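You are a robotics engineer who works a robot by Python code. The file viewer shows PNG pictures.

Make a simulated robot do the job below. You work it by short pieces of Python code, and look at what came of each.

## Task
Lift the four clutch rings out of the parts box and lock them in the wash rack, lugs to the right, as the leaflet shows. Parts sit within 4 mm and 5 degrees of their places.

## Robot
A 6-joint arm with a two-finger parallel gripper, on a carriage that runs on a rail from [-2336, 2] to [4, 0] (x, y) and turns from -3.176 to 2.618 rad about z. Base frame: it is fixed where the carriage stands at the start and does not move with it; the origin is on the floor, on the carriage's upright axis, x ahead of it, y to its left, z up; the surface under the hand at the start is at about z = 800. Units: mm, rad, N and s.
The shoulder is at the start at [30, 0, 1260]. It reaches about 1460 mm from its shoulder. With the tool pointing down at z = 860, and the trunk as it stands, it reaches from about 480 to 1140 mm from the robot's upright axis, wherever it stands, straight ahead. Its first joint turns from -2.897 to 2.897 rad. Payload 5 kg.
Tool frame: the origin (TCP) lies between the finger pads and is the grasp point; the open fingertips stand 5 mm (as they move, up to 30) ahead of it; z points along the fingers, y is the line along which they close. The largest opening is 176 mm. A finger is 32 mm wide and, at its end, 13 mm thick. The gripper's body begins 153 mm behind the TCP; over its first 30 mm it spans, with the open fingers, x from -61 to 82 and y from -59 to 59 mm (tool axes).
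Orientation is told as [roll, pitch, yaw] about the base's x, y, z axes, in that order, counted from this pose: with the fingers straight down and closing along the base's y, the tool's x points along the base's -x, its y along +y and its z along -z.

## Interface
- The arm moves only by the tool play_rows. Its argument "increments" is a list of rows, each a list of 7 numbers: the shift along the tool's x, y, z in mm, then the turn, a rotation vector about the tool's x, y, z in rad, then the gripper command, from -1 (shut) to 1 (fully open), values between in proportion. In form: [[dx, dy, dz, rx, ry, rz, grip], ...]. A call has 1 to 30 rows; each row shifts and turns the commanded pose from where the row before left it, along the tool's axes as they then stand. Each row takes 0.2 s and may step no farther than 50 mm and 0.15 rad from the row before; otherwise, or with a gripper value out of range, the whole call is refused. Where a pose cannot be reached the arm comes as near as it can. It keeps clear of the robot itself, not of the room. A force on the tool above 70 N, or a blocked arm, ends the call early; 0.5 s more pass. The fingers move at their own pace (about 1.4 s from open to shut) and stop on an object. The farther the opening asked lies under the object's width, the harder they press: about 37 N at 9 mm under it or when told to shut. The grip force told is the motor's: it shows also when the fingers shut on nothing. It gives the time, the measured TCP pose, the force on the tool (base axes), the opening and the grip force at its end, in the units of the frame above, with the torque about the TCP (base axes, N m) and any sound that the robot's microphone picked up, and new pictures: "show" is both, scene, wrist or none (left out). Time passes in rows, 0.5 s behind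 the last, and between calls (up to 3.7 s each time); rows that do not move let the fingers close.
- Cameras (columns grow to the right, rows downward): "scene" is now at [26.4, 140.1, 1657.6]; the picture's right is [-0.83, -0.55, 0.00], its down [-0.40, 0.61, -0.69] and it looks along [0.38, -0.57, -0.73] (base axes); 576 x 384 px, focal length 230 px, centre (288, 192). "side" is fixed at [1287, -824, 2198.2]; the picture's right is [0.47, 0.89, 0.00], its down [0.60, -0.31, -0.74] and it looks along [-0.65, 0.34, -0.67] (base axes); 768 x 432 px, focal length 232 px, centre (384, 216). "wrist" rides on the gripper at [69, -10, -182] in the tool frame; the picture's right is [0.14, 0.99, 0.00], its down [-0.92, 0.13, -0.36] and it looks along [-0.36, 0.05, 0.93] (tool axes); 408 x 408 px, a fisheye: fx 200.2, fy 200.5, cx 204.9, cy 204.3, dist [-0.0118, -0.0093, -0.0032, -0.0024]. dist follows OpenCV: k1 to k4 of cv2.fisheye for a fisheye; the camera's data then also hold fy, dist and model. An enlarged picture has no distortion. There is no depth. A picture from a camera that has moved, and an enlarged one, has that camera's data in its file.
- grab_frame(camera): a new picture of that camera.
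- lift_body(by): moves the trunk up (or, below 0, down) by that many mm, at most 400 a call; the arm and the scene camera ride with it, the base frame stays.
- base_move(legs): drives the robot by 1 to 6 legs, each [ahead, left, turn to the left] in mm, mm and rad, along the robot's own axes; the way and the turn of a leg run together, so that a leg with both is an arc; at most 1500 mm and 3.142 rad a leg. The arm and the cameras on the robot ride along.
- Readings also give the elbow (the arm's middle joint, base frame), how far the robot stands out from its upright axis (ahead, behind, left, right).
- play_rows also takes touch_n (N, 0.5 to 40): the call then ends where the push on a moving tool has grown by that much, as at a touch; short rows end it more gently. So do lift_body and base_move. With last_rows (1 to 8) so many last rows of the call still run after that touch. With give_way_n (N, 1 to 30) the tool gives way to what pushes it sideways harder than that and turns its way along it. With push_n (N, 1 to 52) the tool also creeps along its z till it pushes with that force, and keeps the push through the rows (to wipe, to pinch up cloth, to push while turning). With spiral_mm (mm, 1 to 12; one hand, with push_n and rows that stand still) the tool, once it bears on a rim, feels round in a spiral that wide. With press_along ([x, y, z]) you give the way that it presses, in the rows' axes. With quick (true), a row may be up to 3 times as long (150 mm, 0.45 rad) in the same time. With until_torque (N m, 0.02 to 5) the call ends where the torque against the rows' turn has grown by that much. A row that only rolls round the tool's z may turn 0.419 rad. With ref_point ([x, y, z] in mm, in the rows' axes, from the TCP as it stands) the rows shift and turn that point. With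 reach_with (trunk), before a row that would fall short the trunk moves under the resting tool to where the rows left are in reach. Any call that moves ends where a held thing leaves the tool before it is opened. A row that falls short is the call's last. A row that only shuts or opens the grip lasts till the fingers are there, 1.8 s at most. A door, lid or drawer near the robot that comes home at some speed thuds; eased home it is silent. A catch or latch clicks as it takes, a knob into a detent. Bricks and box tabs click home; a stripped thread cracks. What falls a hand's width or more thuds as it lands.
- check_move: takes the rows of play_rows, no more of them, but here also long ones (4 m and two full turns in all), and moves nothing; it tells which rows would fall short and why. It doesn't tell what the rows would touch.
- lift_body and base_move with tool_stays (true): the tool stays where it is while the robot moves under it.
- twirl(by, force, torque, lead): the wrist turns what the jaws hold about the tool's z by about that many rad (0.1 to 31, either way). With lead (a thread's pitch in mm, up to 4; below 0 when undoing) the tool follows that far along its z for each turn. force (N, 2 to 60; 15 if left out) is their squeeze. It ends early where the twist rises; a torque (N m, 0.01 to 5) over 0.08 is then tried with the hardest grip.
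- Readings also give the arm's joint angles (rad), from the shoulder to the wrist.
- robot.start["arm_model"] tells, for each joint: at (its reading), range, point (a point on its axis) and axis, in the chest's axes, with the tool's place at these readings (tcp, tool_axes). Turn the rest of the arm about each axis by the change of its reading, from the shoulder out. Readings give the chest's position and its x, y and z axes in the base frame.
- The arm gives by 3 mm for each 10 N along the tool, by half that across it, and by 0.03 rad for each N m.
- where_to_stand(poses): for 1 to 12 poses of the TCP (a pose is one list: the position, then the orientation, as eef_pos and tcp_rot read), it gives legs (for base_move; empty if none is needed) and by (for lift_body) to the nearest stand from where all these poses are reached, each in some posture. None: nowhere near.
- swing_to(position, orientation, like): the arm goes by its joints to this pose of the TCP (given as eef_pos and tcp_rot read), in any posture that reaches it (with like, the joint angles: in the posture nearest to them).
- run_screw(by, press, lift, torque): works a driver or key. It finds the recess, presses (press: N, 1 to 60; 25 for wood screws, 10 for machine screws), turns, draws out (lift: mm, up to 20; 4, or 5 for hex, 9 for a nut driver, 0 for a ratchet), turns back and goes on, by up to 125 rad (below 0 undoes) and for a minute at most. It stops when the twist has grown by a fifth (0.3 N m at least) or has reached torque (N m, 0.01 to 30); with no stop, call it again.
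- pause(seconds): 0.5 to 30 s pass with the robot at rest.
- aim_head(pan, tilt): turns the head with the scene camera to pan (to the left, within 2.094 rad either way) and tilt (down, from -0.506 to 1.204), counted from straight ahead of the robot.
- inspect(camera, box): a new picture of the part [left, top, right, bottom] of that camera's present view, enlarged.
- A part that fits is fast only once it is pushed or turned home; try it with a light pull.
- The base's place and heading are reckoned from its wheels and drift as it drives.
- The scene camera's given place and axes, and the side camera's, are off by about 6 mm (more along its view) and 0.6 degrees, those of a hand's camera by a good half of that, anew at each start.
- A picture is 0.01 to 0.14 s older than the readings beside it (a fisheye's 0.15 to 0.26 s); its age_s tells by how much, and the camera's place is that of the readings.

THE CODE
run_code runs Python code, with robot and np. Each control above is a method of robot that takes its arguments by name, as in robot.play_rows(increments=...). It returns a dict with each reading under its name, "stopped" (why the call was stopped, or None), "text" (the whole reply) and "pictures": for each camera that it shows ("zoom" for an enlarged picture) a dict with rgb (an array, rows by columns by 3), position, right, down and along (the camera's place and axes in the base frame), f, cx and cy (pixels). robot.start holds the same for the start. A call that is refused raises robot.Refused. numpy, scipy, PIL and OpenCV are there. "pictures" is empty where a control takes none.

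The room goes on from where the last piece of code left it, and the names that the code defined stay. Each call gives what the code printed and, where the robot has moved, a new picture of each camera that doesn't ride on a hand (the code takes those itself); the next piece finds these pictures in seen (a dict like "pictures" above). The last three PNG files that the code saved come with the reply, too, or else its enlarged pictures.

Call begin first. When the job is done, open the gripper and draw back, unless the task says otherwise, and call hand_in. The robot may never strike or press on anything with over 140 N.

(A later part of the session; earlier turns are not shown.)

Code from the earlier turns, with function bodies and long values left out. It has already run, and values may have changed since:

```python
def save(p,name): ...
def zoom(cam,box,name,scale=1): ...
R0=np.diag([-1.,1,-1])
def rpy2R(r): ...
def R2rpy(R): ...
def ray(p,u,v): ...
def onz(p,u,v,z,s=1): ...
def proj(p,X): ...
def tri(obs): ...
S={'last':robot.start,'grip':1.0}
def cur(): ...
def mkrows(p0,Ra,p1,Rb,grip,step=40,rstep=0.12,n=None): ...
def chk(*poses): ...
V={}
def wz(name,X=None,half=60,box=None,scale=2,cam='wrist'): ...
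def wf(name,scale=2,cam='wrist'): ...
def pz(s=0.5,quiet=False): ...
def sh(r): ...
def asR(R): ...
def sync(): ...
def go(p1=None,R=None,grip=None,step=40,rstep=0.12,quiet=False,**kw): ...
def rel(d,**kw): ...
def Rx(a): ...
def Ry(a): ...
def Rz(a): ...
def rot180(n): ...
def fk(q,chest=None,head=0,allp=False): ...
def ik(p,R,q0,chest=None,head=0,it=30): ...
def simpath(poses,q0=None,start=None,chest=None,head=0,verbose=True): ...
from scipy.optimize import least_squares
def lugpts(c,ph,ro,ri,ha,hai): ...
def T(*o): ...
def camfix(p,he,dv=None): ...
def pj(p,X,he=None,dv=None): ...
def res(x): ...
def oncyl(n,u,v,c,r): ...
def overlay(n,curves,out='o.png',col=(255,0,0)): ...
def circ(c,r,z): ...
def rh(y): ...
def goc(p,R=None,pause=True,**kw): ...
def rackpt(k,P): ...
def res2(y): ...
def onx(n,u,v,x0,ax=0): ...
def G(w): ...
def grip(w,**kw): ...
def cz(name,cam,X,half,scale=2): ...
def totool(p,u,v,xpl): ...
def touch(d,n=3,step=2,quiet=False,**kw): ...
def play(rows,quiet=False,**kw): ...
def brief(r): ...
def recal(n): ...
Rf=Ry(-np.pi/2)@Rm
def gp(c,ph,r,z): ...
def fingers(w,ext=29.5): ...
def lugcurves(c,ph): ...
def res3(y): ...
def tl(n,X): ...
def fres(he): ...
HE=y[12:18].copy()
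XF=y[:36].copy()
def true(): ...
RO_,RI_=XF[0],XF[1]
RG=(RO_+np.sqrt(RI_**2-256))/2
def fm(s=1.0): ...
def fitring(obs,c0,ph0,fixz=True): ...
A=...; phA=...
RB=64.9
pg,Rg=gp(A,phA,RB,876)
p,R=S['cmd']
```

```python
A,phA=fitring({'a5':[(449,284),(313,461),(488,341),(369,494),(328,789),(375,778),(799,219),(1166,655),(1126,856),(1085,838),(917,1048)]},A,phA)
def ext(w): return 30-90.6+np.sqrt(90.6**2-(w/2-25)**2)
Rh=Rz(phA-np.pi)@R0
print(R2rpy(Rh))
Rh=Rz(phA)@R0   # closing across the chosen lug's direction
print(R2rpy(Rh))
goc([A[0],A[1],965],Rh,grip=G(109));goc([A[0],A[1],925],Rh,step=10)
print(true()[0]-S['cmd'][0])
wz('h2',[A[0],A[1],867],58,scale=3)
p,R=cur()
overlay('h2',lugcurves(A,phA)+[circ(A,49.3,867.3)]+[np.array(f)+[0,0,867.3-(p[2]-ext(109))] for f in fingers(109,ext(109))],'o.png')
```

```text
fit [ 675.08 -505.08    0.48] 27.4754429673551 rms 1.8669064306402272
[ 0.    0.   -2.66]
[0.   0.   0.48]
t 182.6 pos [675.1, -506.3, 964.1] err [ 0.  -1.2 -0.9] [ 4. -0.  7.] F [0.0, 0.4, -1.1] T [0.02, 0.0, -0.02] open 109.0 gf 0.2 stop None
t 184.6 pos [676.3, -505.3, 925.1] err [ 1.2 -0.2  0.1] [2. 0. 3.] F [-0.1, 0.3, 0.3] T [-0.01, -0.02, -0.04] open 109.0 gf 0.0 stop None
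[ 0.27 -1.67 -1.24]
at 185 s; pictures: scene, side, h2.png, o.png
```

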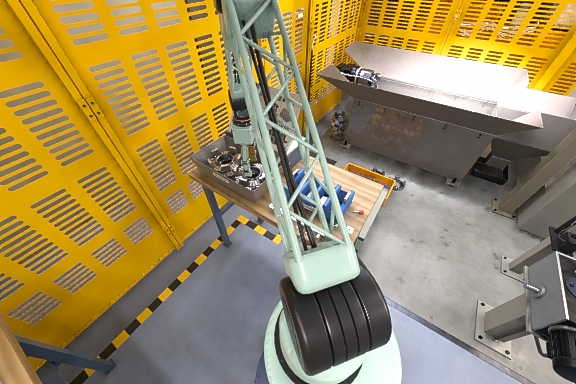

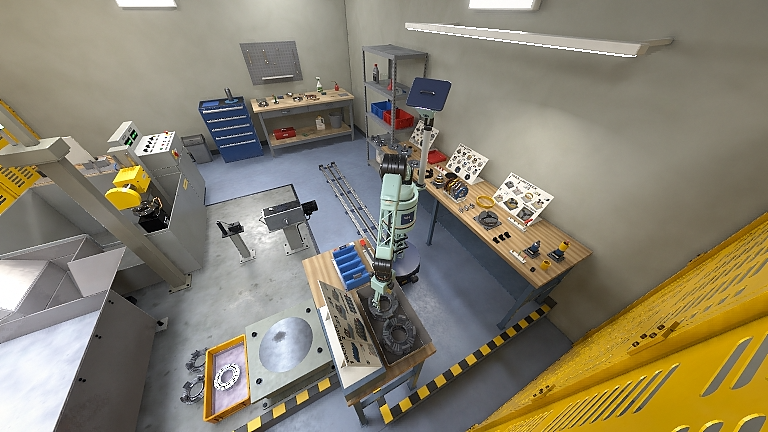

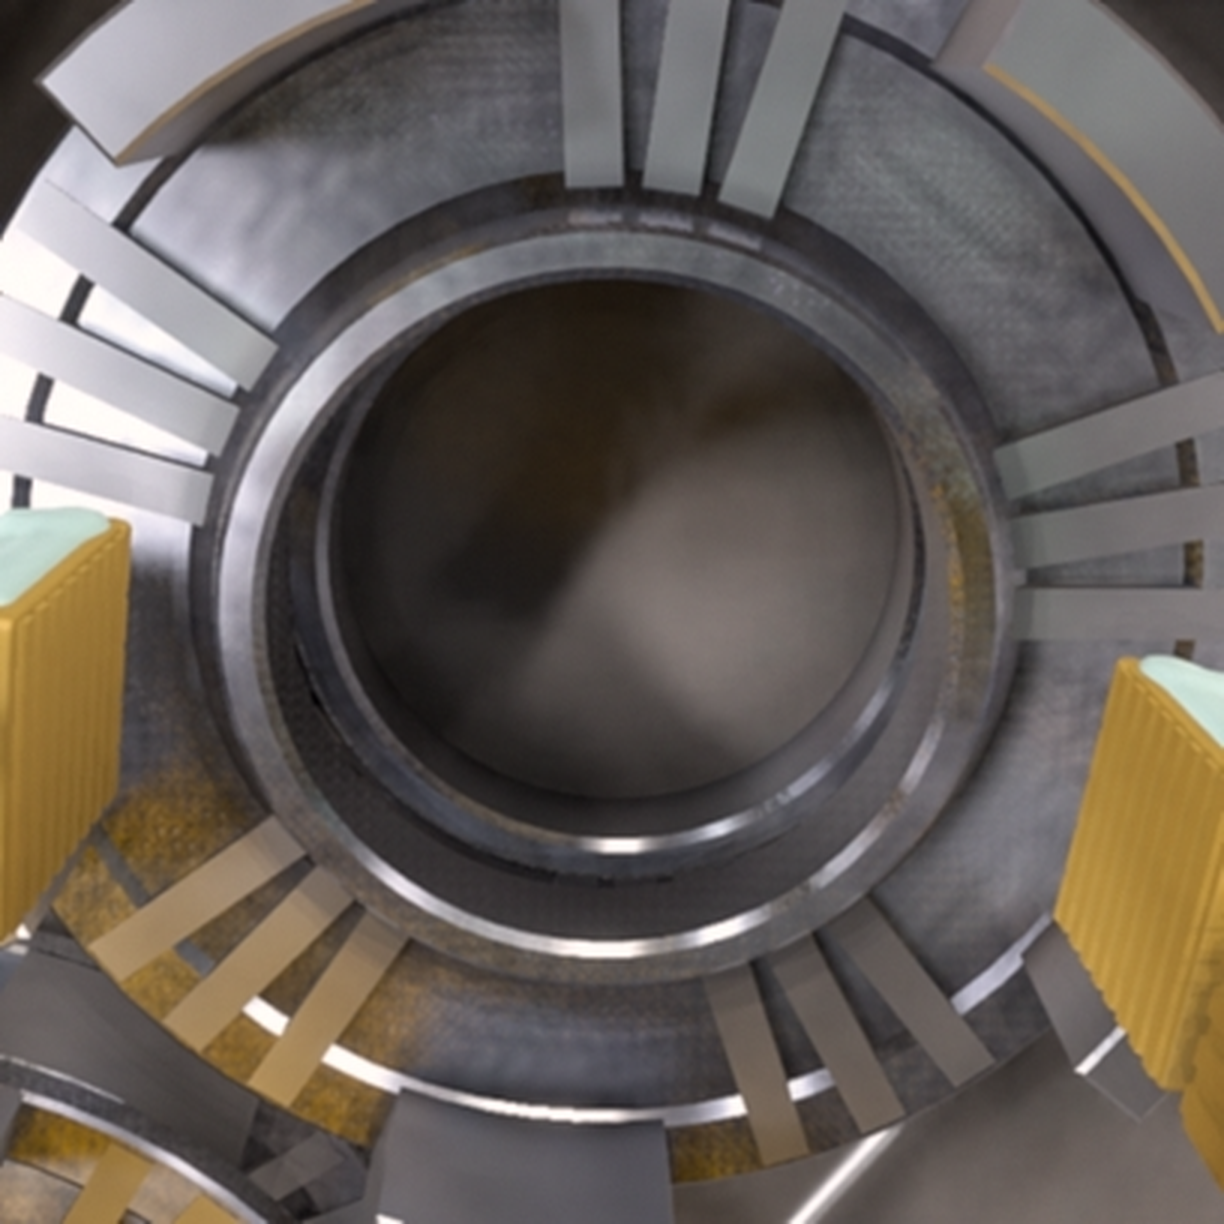

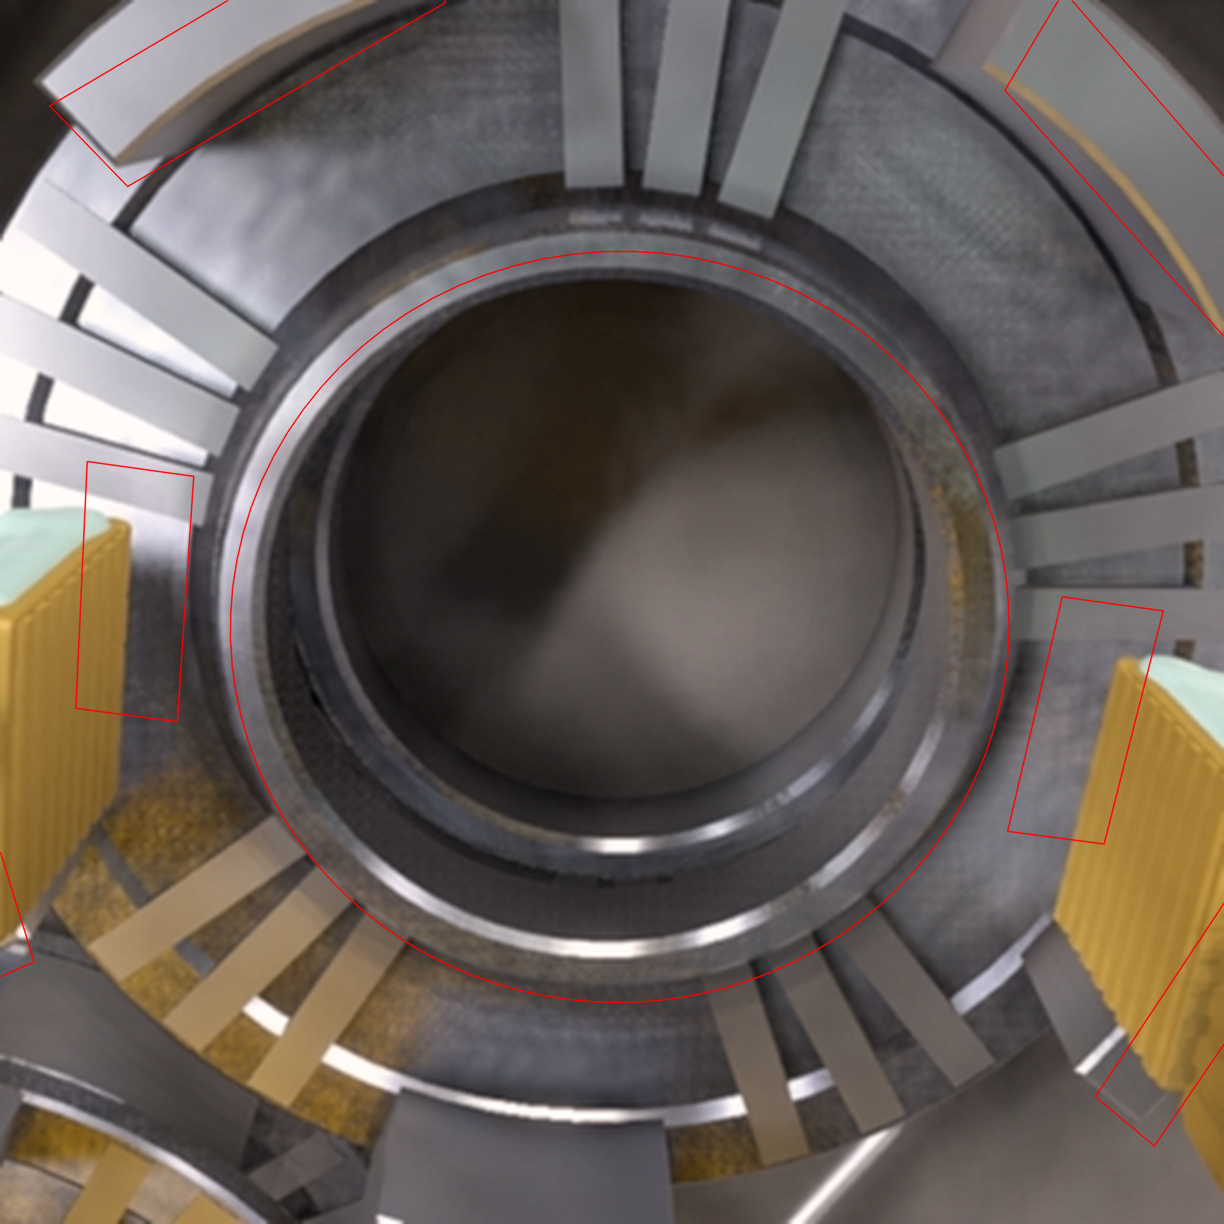

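```python
A2,ph2=fitring({'h2':[(38,78),(116,165),(983,67),(1075,1072),(1141,1121)]},A,phA)
t0=tl('h2',[0,0,0]);d=A2-t0;d[2]=0;print(d)
rel(d,step=5);pz(0.5)
rel([0,0,-20],step=10,quiet=True)
r=touch([0,0,-26],3,2);print(S['cmd'][0],true()[0])
rel([0,0,2.0],quiet=True);pz(0.5)
grip(103);grip(None);fm()
wz('k4',[A[0],A[1],867],75,scale=2)
for i in range(4):
    rel([0,0,3],step=1.5,quiet=True);r=fm(0.7)
wz('k5',[A[0],A[1],875],75,scale=2)
```

```text
fit [ 674.11 -507.88    0.48] 27.358396494920765 rms 6.0425602878992315
[-1.25 -1.13  0.  ]
t 185.7 pos [675.6, -506.4, 924.9] err [ 1.8 -0.2 -0.1] [2. 0. 3.] F [0.2, -1.5, -0.9] T [0.0, -0.02, -0.03] open 109.0 gf 0.0 stop None
pause [675.6, -506.4, 924.9] [0.002, -0.001, 0.483] [-0.1, -0.1, 0.4] [0.02, -0.01, 0.02] 109.0 0.0
t 190.3 pos [673.2, -507.3, 883.5] err [-0.6 -1.1  0.3] [ 0. -1.  3.] F [0.7, 0.7, -1.1] T [0.0, -0.01, 0.02] open 109.0 gf 0.1 stop stopped in row 13: the force on the tool changed by as much as was ask
[ 673.84 -506.21  883.23] [ 674.83 -507.17  884.14]
pause [673.4, -505.6, 884.3] [0.002, -0.001, 0.483] [0.1, 0.0, 0.2] [0.01, -0.04, 0.0] 109.0 0.0
t 191.8 pos [673.4, -505.6, 884.3] err [-0.4  0.6 -0.9] [ 0. -1.  3.] F [-0.1, 0.5, 0.2] T [-0.1, -0.05, 0.02] open 102.7 gf 0.1 stop None
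    ['mean force: [0.27, -0.02, 0.13]']
t 192.6 pos [673.4, -505.8, 884.3] err [-0.4  0.4 -0.9] [ 0. -1.  2.] F [0.1, -1.8, -0.2] T [-0.25, -0.21, -0.14] open 102.1 gf 36.4 stop None
    ['mean force: [0.09, -0.35, 0.56]']
  mean F [-1.9, -1.4, 0.4] T [-0.77, -0.38, -0.28] open 102.1 gf 36.3 pos [ 675.57 -507.73  884.64] rot [0.0, -0.001, 0.482]
  mean F [0.8, 0.6, -4.4] T [0.47, 0.39, 0.02] open 102.1 gf 36.1 pos [ 675.26 -507.45  884.96] rot [0.002, -0.001, 0.483]
  mean F [-0.5, 1.4, -14.1] T [0.16, 0.12, 0.07] open 102.1 gf 36.0 pos [ 675.3  -507.5   885.16] rot [0.002, -0.001, 0.482]
  mean F [0.1, -0.3, -5.7] T [0.17, 0.19, -0.2] open 101.1 gf 36.8 pos [ 673.73 -507.88  891.88] rot [0.004, -0.001, 0.482]
  mean F [-0.9, 1.0, -14.1] T [0.0, -0.06, -0.02] open 101.1 gf 36.4 pos [ 673.85 -507.67  892.08] rot [0.004, -0.001, 0.484]
at 199 s; pictures: scene, side, k4.png, k5.png
```

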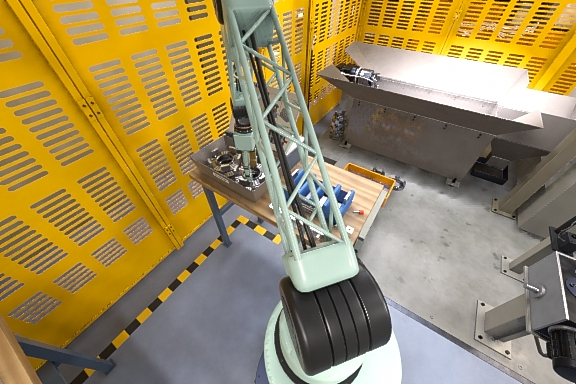

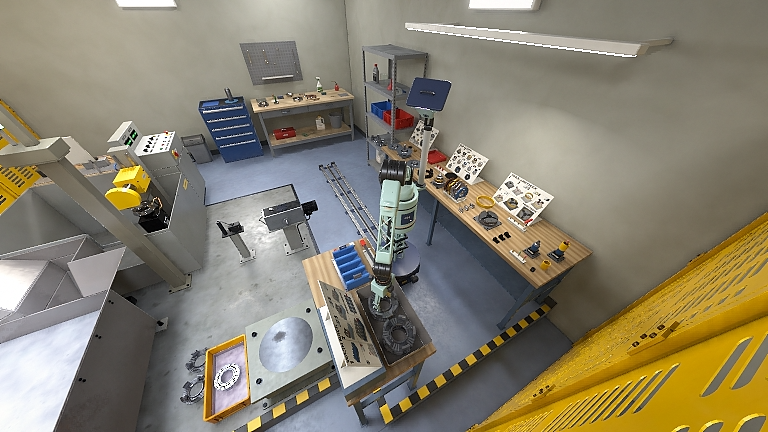

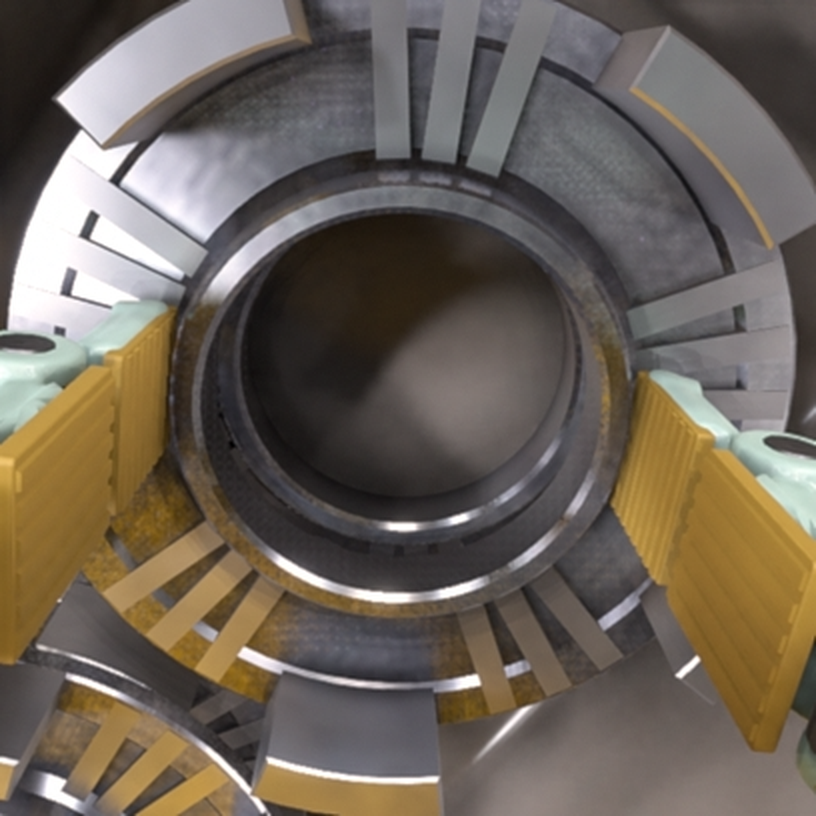

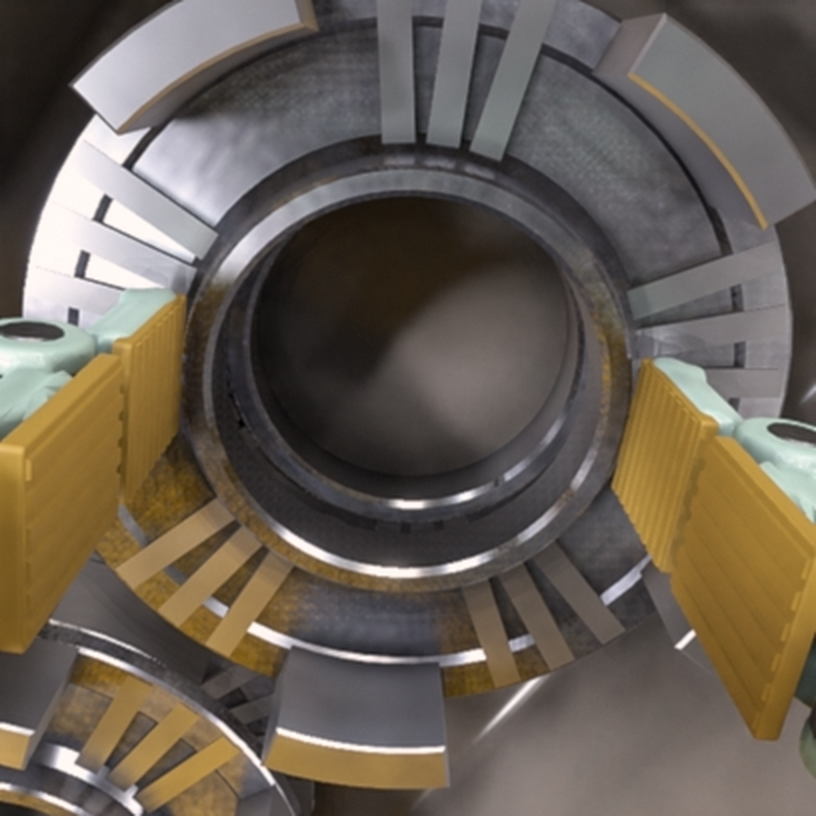

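```python
rel([0,0,-4.5],step=1.5,quiet=True);fm(0.5)
grip(109);fm(0.5)
p,R=S['cmd'];goc([p[0],p[1],1020],step=20)
goc([770,-500,1060],Rz(-1.0)@R0)
wz('bx1',[600,-505,880],75,scale=3);wz('bx2',[930,-505,880],75,scale=3)
for z in(896,900,904):
    print(z,'-x wall',[onz(camfix(V[n],HE),u,v,z,3)[0].round(1) for n,u,v in[('a4',247,0),('a4',0,603),('a5',212,0),('a5',0,470),('a3',185,0),('a3',0,268),('r3a',1224,400),('r3a',975,1020),('a1',1010,2),('a1',1222,42)]],
    '-y wall',[onz(camfix(V[n],HE),u,v,z,3)[1].round(1) for n,u,v in[('a4',0,891),('a4',500,1143),('a3',0,1028),('a3',230,1222),('r3a',1224,1116)]],
    '+y wall',[onz(camfix(V[n],HE),u,v,z,3)[1].round(1) for n,u,v in[('a4',998,0),('a4',1222,205),('a3',1207,0),('a1',1222,860),('a1',1120,1222),('a2',895,0),('a2',1222,56)]])
```

```text
mean F [-1.3, 1.4, -5.8] T [-0.28, -0.24, 0.01] open 101.1 gf 36.9 pos [ 673.93 -507.88  892.38] rot [0.004, -0.001, 0.482]
t 201.1 pos [673.6, -506.5, 891.9] err [-0.2 -0.3 -0.8] [2. 0. 2.] F [0.7, -0.3, -0.5] T [-0.03, -0.01, 0.02] open 108.5 gf 0.1 stop None
    ['mean force: [-0.62, 0.21, -1.15]']
  mean F [-0.4, 0.4, -0.7] T [-0.01, 0.04, -0.02] open 108.5 gf 0.1 pos [ 674.03 -506.28  893.38] rot [0.004, -0.001, 0.482]
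t 203.5 pos [674.1, -507.1, 1021.8] err [ 0.3 -0.9  1.8] [2. 0. 1.] F [0.0, -0.7, 0.0] T [0.03, 0.03, -0.04] open 108.5 gf 0.1 stop None
t 207.1 pos [770.5, -501.5, 1062.0] err [ 0.5 -1.5  2. ] [ 7.  3. -4.] F [0.5, -1.0, -0.9] T [0.06, -0.04, -0.01] open 108.5 gf 0.1 stop None
896 -x wall [np.float64(542.0), np.float64(540.3), np.float64(544.1), np.float64(542.3), np.float64(550.2), np.float64(548.6), np.float64(556.5), np.float64(554.5), np.float64(548.2), np.float64(548.6)] -y wall [np.float64(-641.9), np.float64(-636.7), np.float64(-644.7), np.float64(-646.6), np.float64(-629.7)] +y wall [np.float64(-374.0), np.float64(-375.7), np.float64(-375.0), np.float64(-374.2), np.float64(-375.5), np.float64(-378.4), np.float64(-378.5)]
900 -x wall [np.float64(544.6), np.float64(543.0), np.float64(546.4), np.float64(544.7), np.float64(550.6), np.float64(549.0), np.float64(553.6), np.float64(551.7), np.float64(549.5), np.float64(549.9)] -y wall [np.float64(-638.1), np.float64(-633.0), np.float64(-641.1), np.float64(-642.9), np.float64(-629.9)] +y wall [np.float64(-374.6), np.float64(-376.3), np.float64(-375.7), np.float64(-375.7), np.float64(-377.0), np.float64(-378.7), np.float64(-378.9)]
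904 -x wall [np.float64(547.3), np.float64(545.7), np.float64(548.7), np.float64(547.0), np.float64(551.0), np.float64(549.5), np.float64(550.7), np.float64(548.8), np.float64(550.9), np.float64(551.3)] -y wall [np.float64(-634.3), np.float64(-629.3), np.float64(-637.5), np.float64(-639.3), np.float64(-630.2)] +y wall [np.float64(-375.3), np.float64(-376.8), np.float64(-376.4), np.float64(-377.2), np.float64(-378.5), np.float64(-379.1), np.float64(-379.3)]
at 208 s; pictures: scene, side, bx1.png, bx2.png
```

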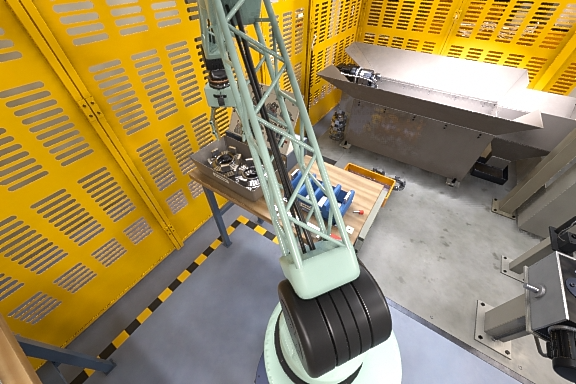

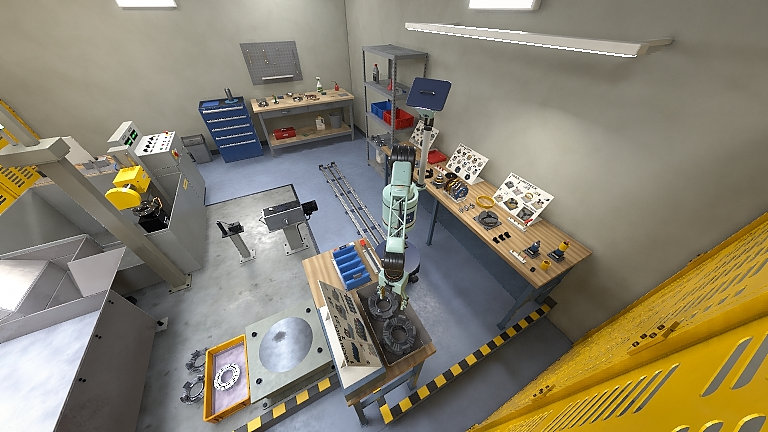

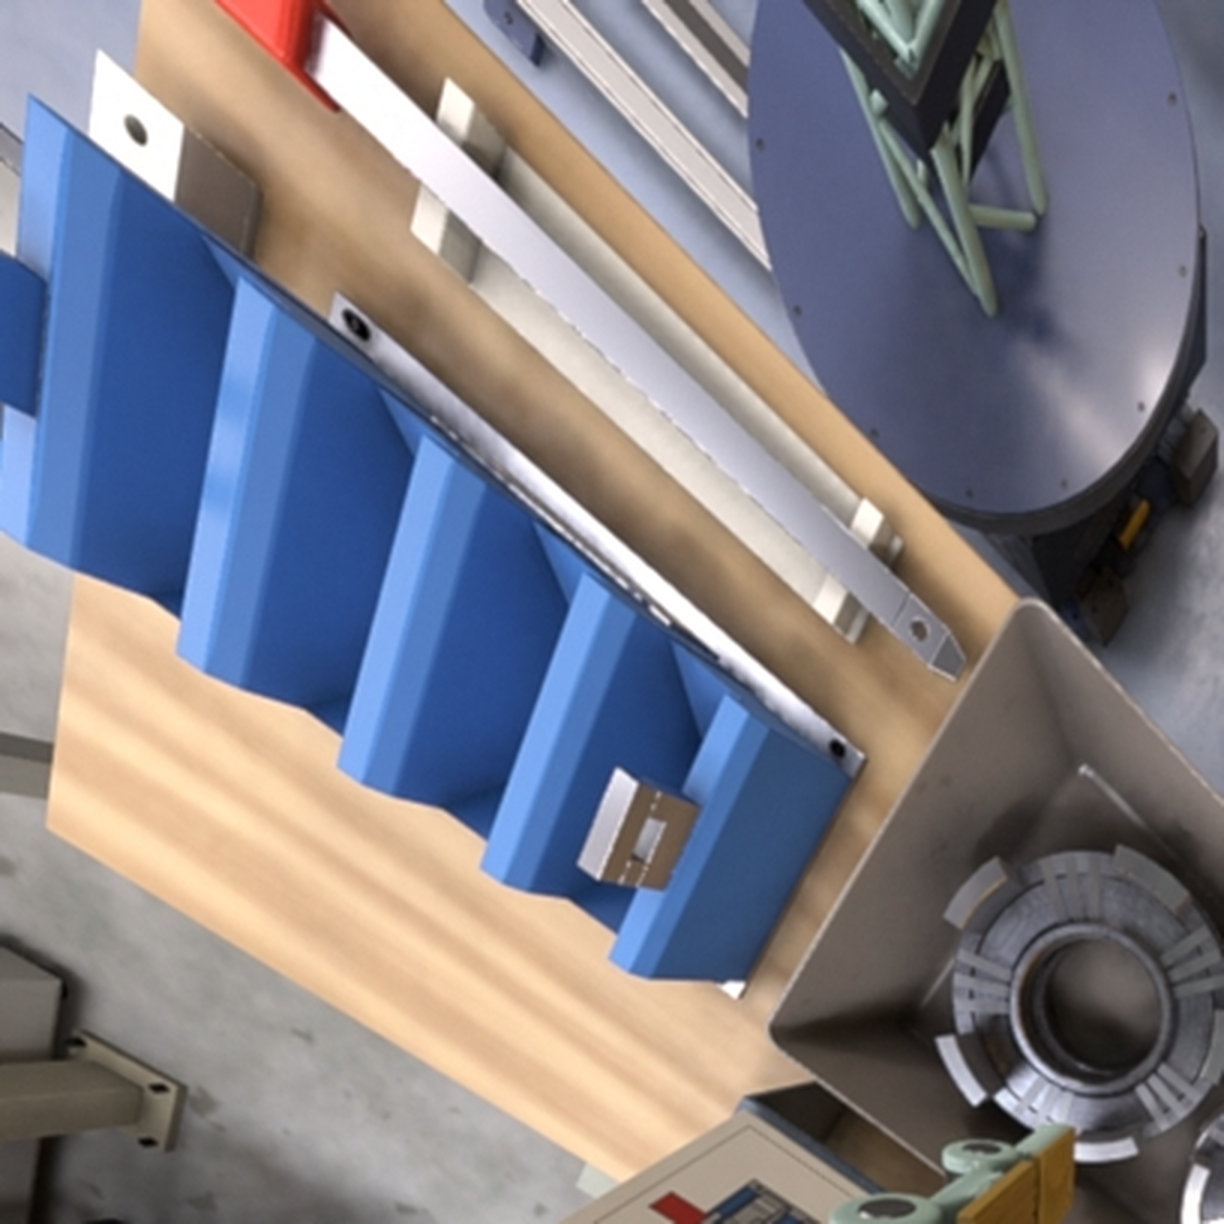

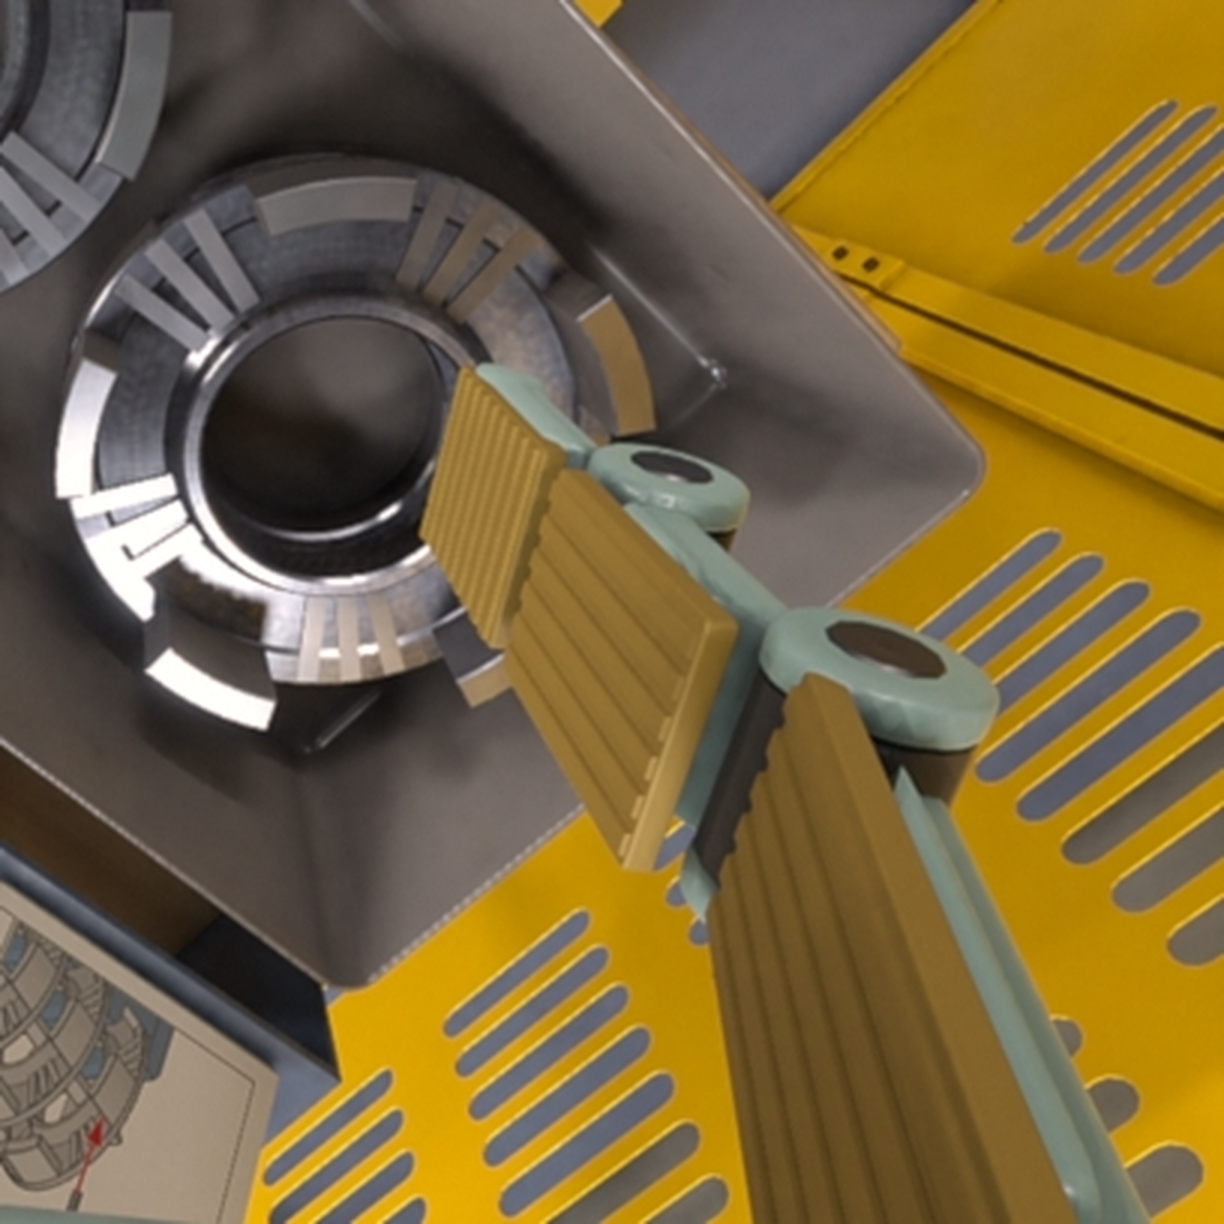

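```python
print('floor',[onz(camfix(V[n],HE),u,v,804,3).round(0) for n,u,v in[('a1',1107,337),('a2',313,65),('a2',305,962),('b2',987,262),('b2',722,1058),('bx2',718,373),('bx2',310,750)]])
print('rim +x',[onz(camfix(V[n],HE),u,v,906,3).round(0) for n,u,v in[('bx2',965,493),('bx2',385,972),('bx2',950,425),('bx2',570,5),('bx2',0,742),('bx2',300,965)]])
A0=XF[4:7];B=XF[8:11].copy();phB=XF[11]
def ang(X,c): return np.degrees(np.arctan2(X[1]-c[1],X[0]-c[0]))
for n,u,v in[('a3',715,172),('a3',717,220),('a3',478,190),('a3',465,226),('a3',995,712),('a3',975,480),('b3',62,255),('b3',62,370)]:
    try: X=oncyl(n,u,v,A0,RO_)[0];print(n,u,v,X,ang(X,A0))
    except Exception as e: print(e)
for n,u,v in[('b3',755,48),('b3',783,165),('b1',727,78),('b1',727,108),('b1',500,70),('b1',493,108)]:
    X=oncyl(n,u,v,B,RO_)[0];print(n,u,v,X,ang(X,B))
def cs(name,X,half,cam): return cz(name,cam,X,half,2)
goc([640,-470,1060],Rz(-1.0)@R0,grip=G(28))
wz('a6',[675,-505,860],62,scale=3)
```

```text
floor [array([ 577., -399.,  804.]), array([ 576., -401.,  804.]), array([ 574., -611.,  804.]), array([ 975., -410.,  804.]), array([ 972., -620.,  804.]), array([ 973., -408.,  804.]), array([ 971., -618.,  804.])]
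rim +x [array([ 996., -395.,  906.]), array([ 992., -626.,  906.]), array([ 976., -386.,  906.]), array([ 812., -381.,  906.]), array([ 838., -639.,  906.]), array([ 968., -642.,  906.])]
a3 715 172 [ 617.7  -437.52  800.49] 128.69223154633653
a3 717 220 [ 617.37 -437.79  843.84] 128.96535690955983
a3 478 190 [ 590.74 -473.96  813.54] 158.3215214547098
a3 465 226 [ 591.05 -473.2   845.92] 157.78620268289603
a3 995 712 [ 645.18 -422.58 1000.26] 108.36740855496164
code13:33: RuntimeWarning: invalid value encountered in sqrt
  return [o+d*t for t in((-b-np.sqrt(D))/2/a,(-b+np.sqrt(D))/2/a)]
a3 975 480 [nan nan nan] nan
b3 62 255 [ 613.   -441.56 1087.3 ] 132.69763375986722
b3 62 370 [ 612.96 -441.59 1092.36] 132.72974619751506
b3 755 48 [ 811.58 -441.87  820.57] 129.9463895800811
b3 783 165 [ 810.83 -442.51  848.56] 130.58735784459057
b1 727 78 [ 780.44 -499.67  827.56] 173.42061597105896
b1 727 108 [ 780.45 -499.58  849.86] 173.3638041360481
b1 500 70 [ 786.7  -543.97  820.56] -157.34341119776587
b1 493 108 [ 786.06 -542.4   850.89] -158.44171138862362
t 208.9 pos [639.8, -469.8, 1059.8] err [-0.2  0.2 -0.2] [ -6. -11.   2.] F [-0.5, 0.7, 0.0] T [0.02, 0.11, -0.02] open 27.7 gf 0.0 stop None
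at 209 s; pictures: scene, side, a6.png
```

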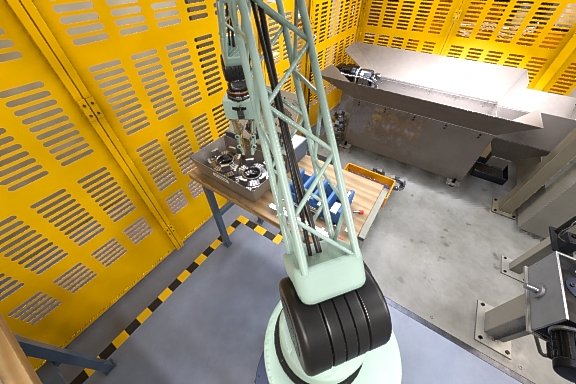

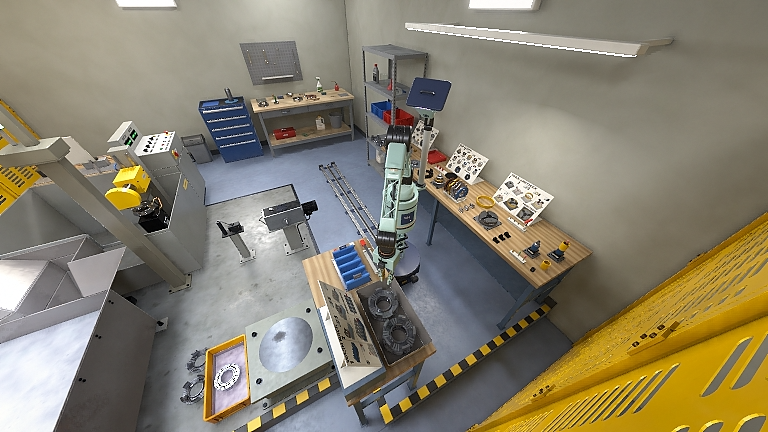

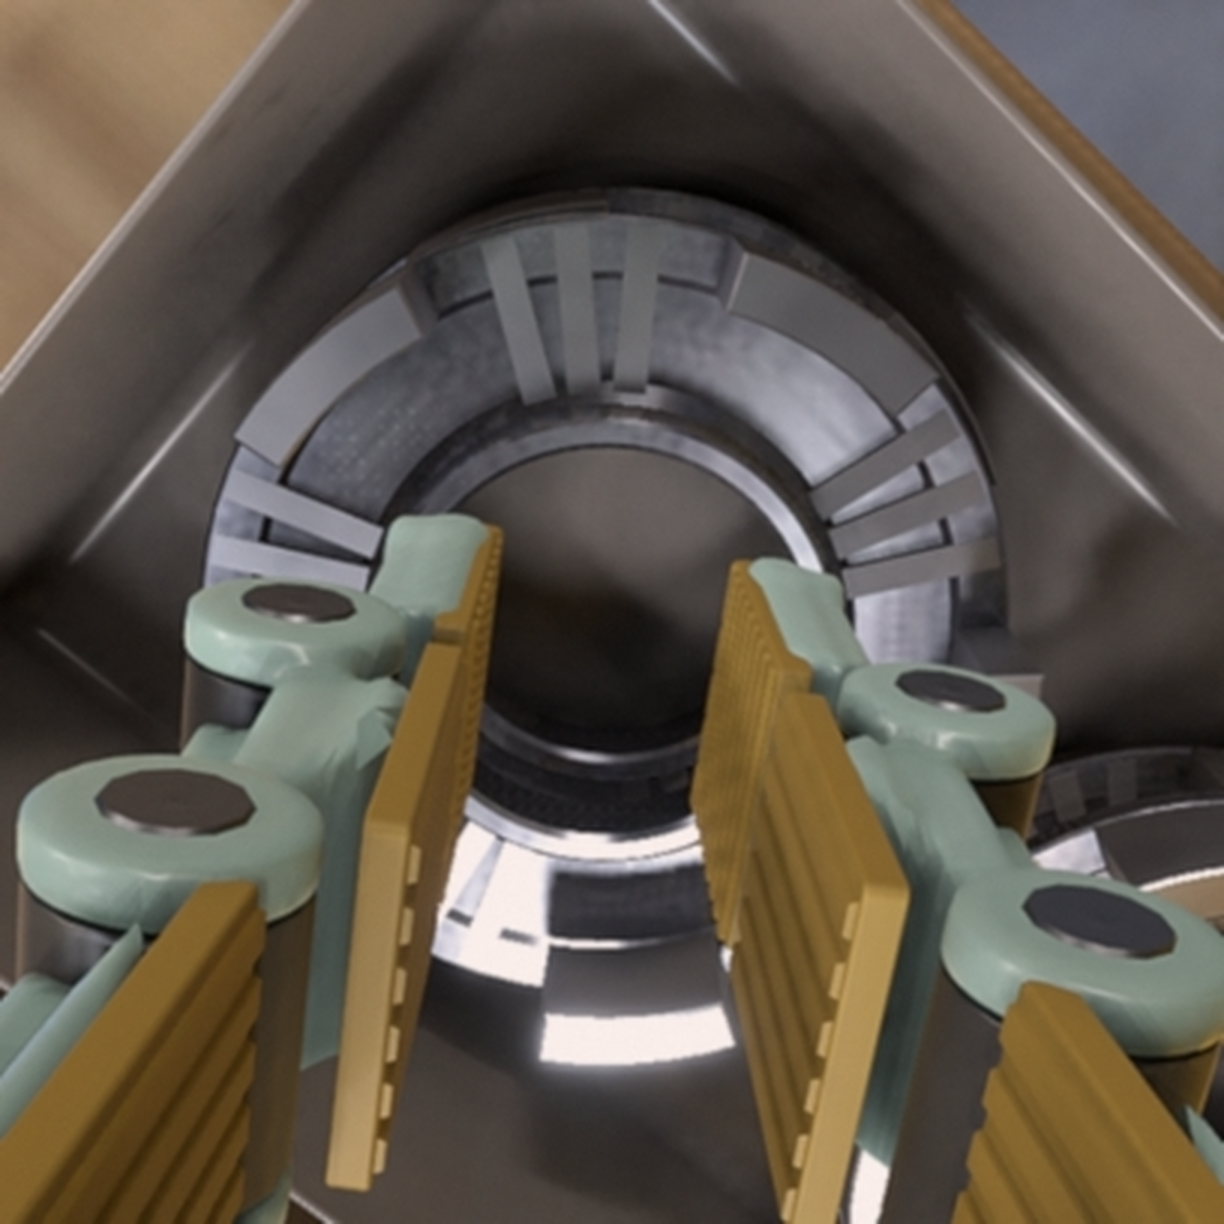

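```python
def fitcirc(obs,c0,r,z,free=''):
    def f(x):
        rr=x[2] if 'r' in free else r;zz=x[3] if 'z' in free else z
        return np.r_[[np.hypot(*(onz(camfix(V[n],HE),u,v,zz,V[n]['s'])[:2]-x[:2]))-rr for n in obs for u,v in obs[n]],(x[2]-r)*1e-3,(x[3]-z)*1e-3]
    s=least_squares(f,[c0[0],c0[1],r,z]);print(s.x,np.round(s.fun[:-2],1));return s.x
fitcirc({'h2':[(610,948),(430,910),(790,903),(925,755),(270,520),(620,272)]},A,44.7,867,'r')
fitcirc({'h2':[(620,845),(780,802),(868,720),(323,560),(400,740)],'a3':[(560,888),(660,887),(735,830),(440,780)],'a2':[(750,802),(600,745),(525,600)]},A,44.7,827,'z')
fitcirc({'b1':[(600,668),(460,598),(735,632),(405,510),(830,500)],'b3':[(430,702),(520,688),(620,640),(670,600),(300,688)],'b2':[(500,815),(625,720),(652,620)]},B,44.7,827,'z')
A,phA=fitring({'a6':[(236,438),(397,285),(744,251),(938,382),(540,1057),(735,1044),(1044,676)]},A,phA)
# ring point cloud: z=0 at lug tops, lug 0 along +x
pts=[]
for k in range(5):
    for a in np.linspace(-.25,.25,5):
        for z in(0,-17,-34):pts.append([RO_*np.cos(k*2*np.pi/5+a),RO_*np.sin(k*2*np.pi/5+a),z])
for a in np.linspace(0,2*np.pi,72):pts.append([RO_*np.cos(a),RO_*np.sin(a),-40])
RPTS=np.array(pts)
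def wallclear(P):
    # distance to the box's inner walls / rim
    z=np.clip(P[:,2],804,906);f=(z-804)/102;out=[]
    yc=-504-(P[:,0]-550)*0.0225
    for d in(P[:,0]-(573-22*f),(975+20*f)-P[:,0],(yc+106+20*f)-P[:,1],P[:,1]-(yc-106-20*f)):
        up=np.maximum(P[:,2]-906,0);out.append(np.where(up>0,np.where(d>0,np.hypot(d,up),up),d).min())
    return np.array(out)
def tipR(ph,th): return Rz(ph)@Ry(-th)@Rz(-ph)
for k in range(5):
    ph=phA+k*2*np.pi/5;u=np.array([np.cos(ph),np.sin(ph),0]);P0=RPTS@Rz(ph).T+A;piv=A-u*RO_+[0,0,-40]
    print(round(np.degrees(ph)),[round(wallclear((P0-piv)@tipR(ph,th).T+piv+u*5).min()) for th in np.radians([0,20,30,40,45,50,55,60,70,80])])
```

```text
[ 674.03 -507.82   44.37  867.  ] [-0.6  0.5  0.2  0.  -0.1  0. ]
[ 675.5  -503.52   44.7   820.44] [-0.7 -0.3 -0.1 -0.  -1.5  0.2  1.5  0.5  0.5 -0.3 -1.2  0.6]
[ 868.24 -511.94   44.7   826.31] [ 0.6 -1.3 -0.2 -0.5  1.1 -0.4 -0.2 -0.7 -0.5  1.3  0.9  0.9  0.5]
fit [ 672.21 -504.78    0.48] 27.66808557041113 rms 2.407403732322571
28 [22, 21, 15, 8, 5, 2, -1, -5, -11, -18]
100 [20, 28, 22, 15, 12, 9, 6, 3, -2, -6]
172 [16, 31, 35, 36, 37, 37, 37, 36, 36, 36]
244 [19, 24, 18, 11, 8, 5, 2, -1, -8, -14]
316 [24, 23, 18, 12, 9, 6, 2, -1, -8, -14]
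at 209 s; pictures: none, as the robot has not moved
```

```python
A=np.array([673.7,-506.3,891.3])
def tippose(pg,Rg,piv,ph,th,shift,droop,up=0):
    u=np.array([np.cos(ph),np.sin(ph),0]);Rr=tipR(ph,th)
    gc=pg+np.array([0,0,-14.])            # middle of the pad contact
    g=piv+Rr@(gc-piv)+u*shift+[0,0,up]
    Rt=tipR(ph,th-droop)
    return g+Rt@np.array([0,0,14.]),Rt@Rg
pg,Rg=gp(A,phA,RG,888.7);u=np.array([np.cos(phA),np.sin(phA),0]);piv=A-u*RO_+[0,0,-40]
D=np.radians
way=[(pg+[0,0,60],Rg),(pg,Rg)]+[tippose(pg,Rg,piv,phA,D(t),7,0) for t in(15,30,40)]+[tippose(pg,Rg,piv,phA,D(52),7,D(5)),tippose(pg,Rg,piv,phA,D(60),12,D(5),60),([600,-520,1130],tipR(phA,D(85))@Rg),([410,-579,1130],Rf)]
simpath(way)
goc(pg+[0,0,70],Rg,grip=G(28))
wz('a7',A,75,scale=3);overlay('a7',lugcurves(A,phA),'o.png')
```

```text
-> [ 746.7  -468.03  948.7 ] q [0.58 0.9  1.6  0.   0.65 0.51] margin 0.79 min|q5| 0.65 maxjump 0.03 err 0.0000
  -> [ 746.7  -468.03  888.7 ] q [0.58 0.97 1.59 0.   0.58 0.51] margin 0.97 min|q5| 0.58 maxjump 0.02 err 0.0000
  -> [ 739.16 -471.98  931.7 ] q [ 0.68  0.89  1.71  0.53  0.49 -0.05] margin 0.85 min|q5| 0.49 maxjump 0.12 err 0.0000
  -> [ 716.04 -484.1   969.22] q [ 0.81  0.85  1.8   1.04  0.59 -0.64] margin 0.76 min|q5| 0.50 maxjump 0.13 err 0.0000
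  -> [ 696.16 -494.52  989.91] q [ 0.9   0.86  1.84  1.24  0.73 -0.89] margin 0.72 min|q5| 0.63 maxjump 0.10 err 0.0000
  -> [ 669.27 -508.62 1010.06] q [ 0.97  0.86  1.87  1.3   0.85 -1.01] margin 0.70 min|q5| 0.79 maxjump 0.06 err 0.0000
  -> [ 653.47 -516.91 1079.18] q [ 1.04  0.81  1.88  1.32  1.01 -1.03] margin 0.69 min|q5| 0.90 maxjump 0.05 err 0.0000
  -> [ 600. -520. 1130.] q [ 1.18  0.95  1.91  1.46  1.51 -1.29] margin 0.49 min|q5| 1.06 maxjump 0.05 err 0.0000
  -> [ 410. -579. 1130.] q [ 1.49  0.95  2.23  1.65  1.57 -1.61] margin 0.33 min|q5| 1.51 maxjump 0.04 err 0.0000
t 210.7 pos [747.2, -468.2, 958.9] err [ 0.5 -0.2  0.2] [ 4. 14.  5.] F [0.6, -0.8, 0.1] T [-0.07, -0.02, 0.01] open 27.7 gf 0.0 stop None
at 211 s; pictures: scene, side, a7.png, o.png
```

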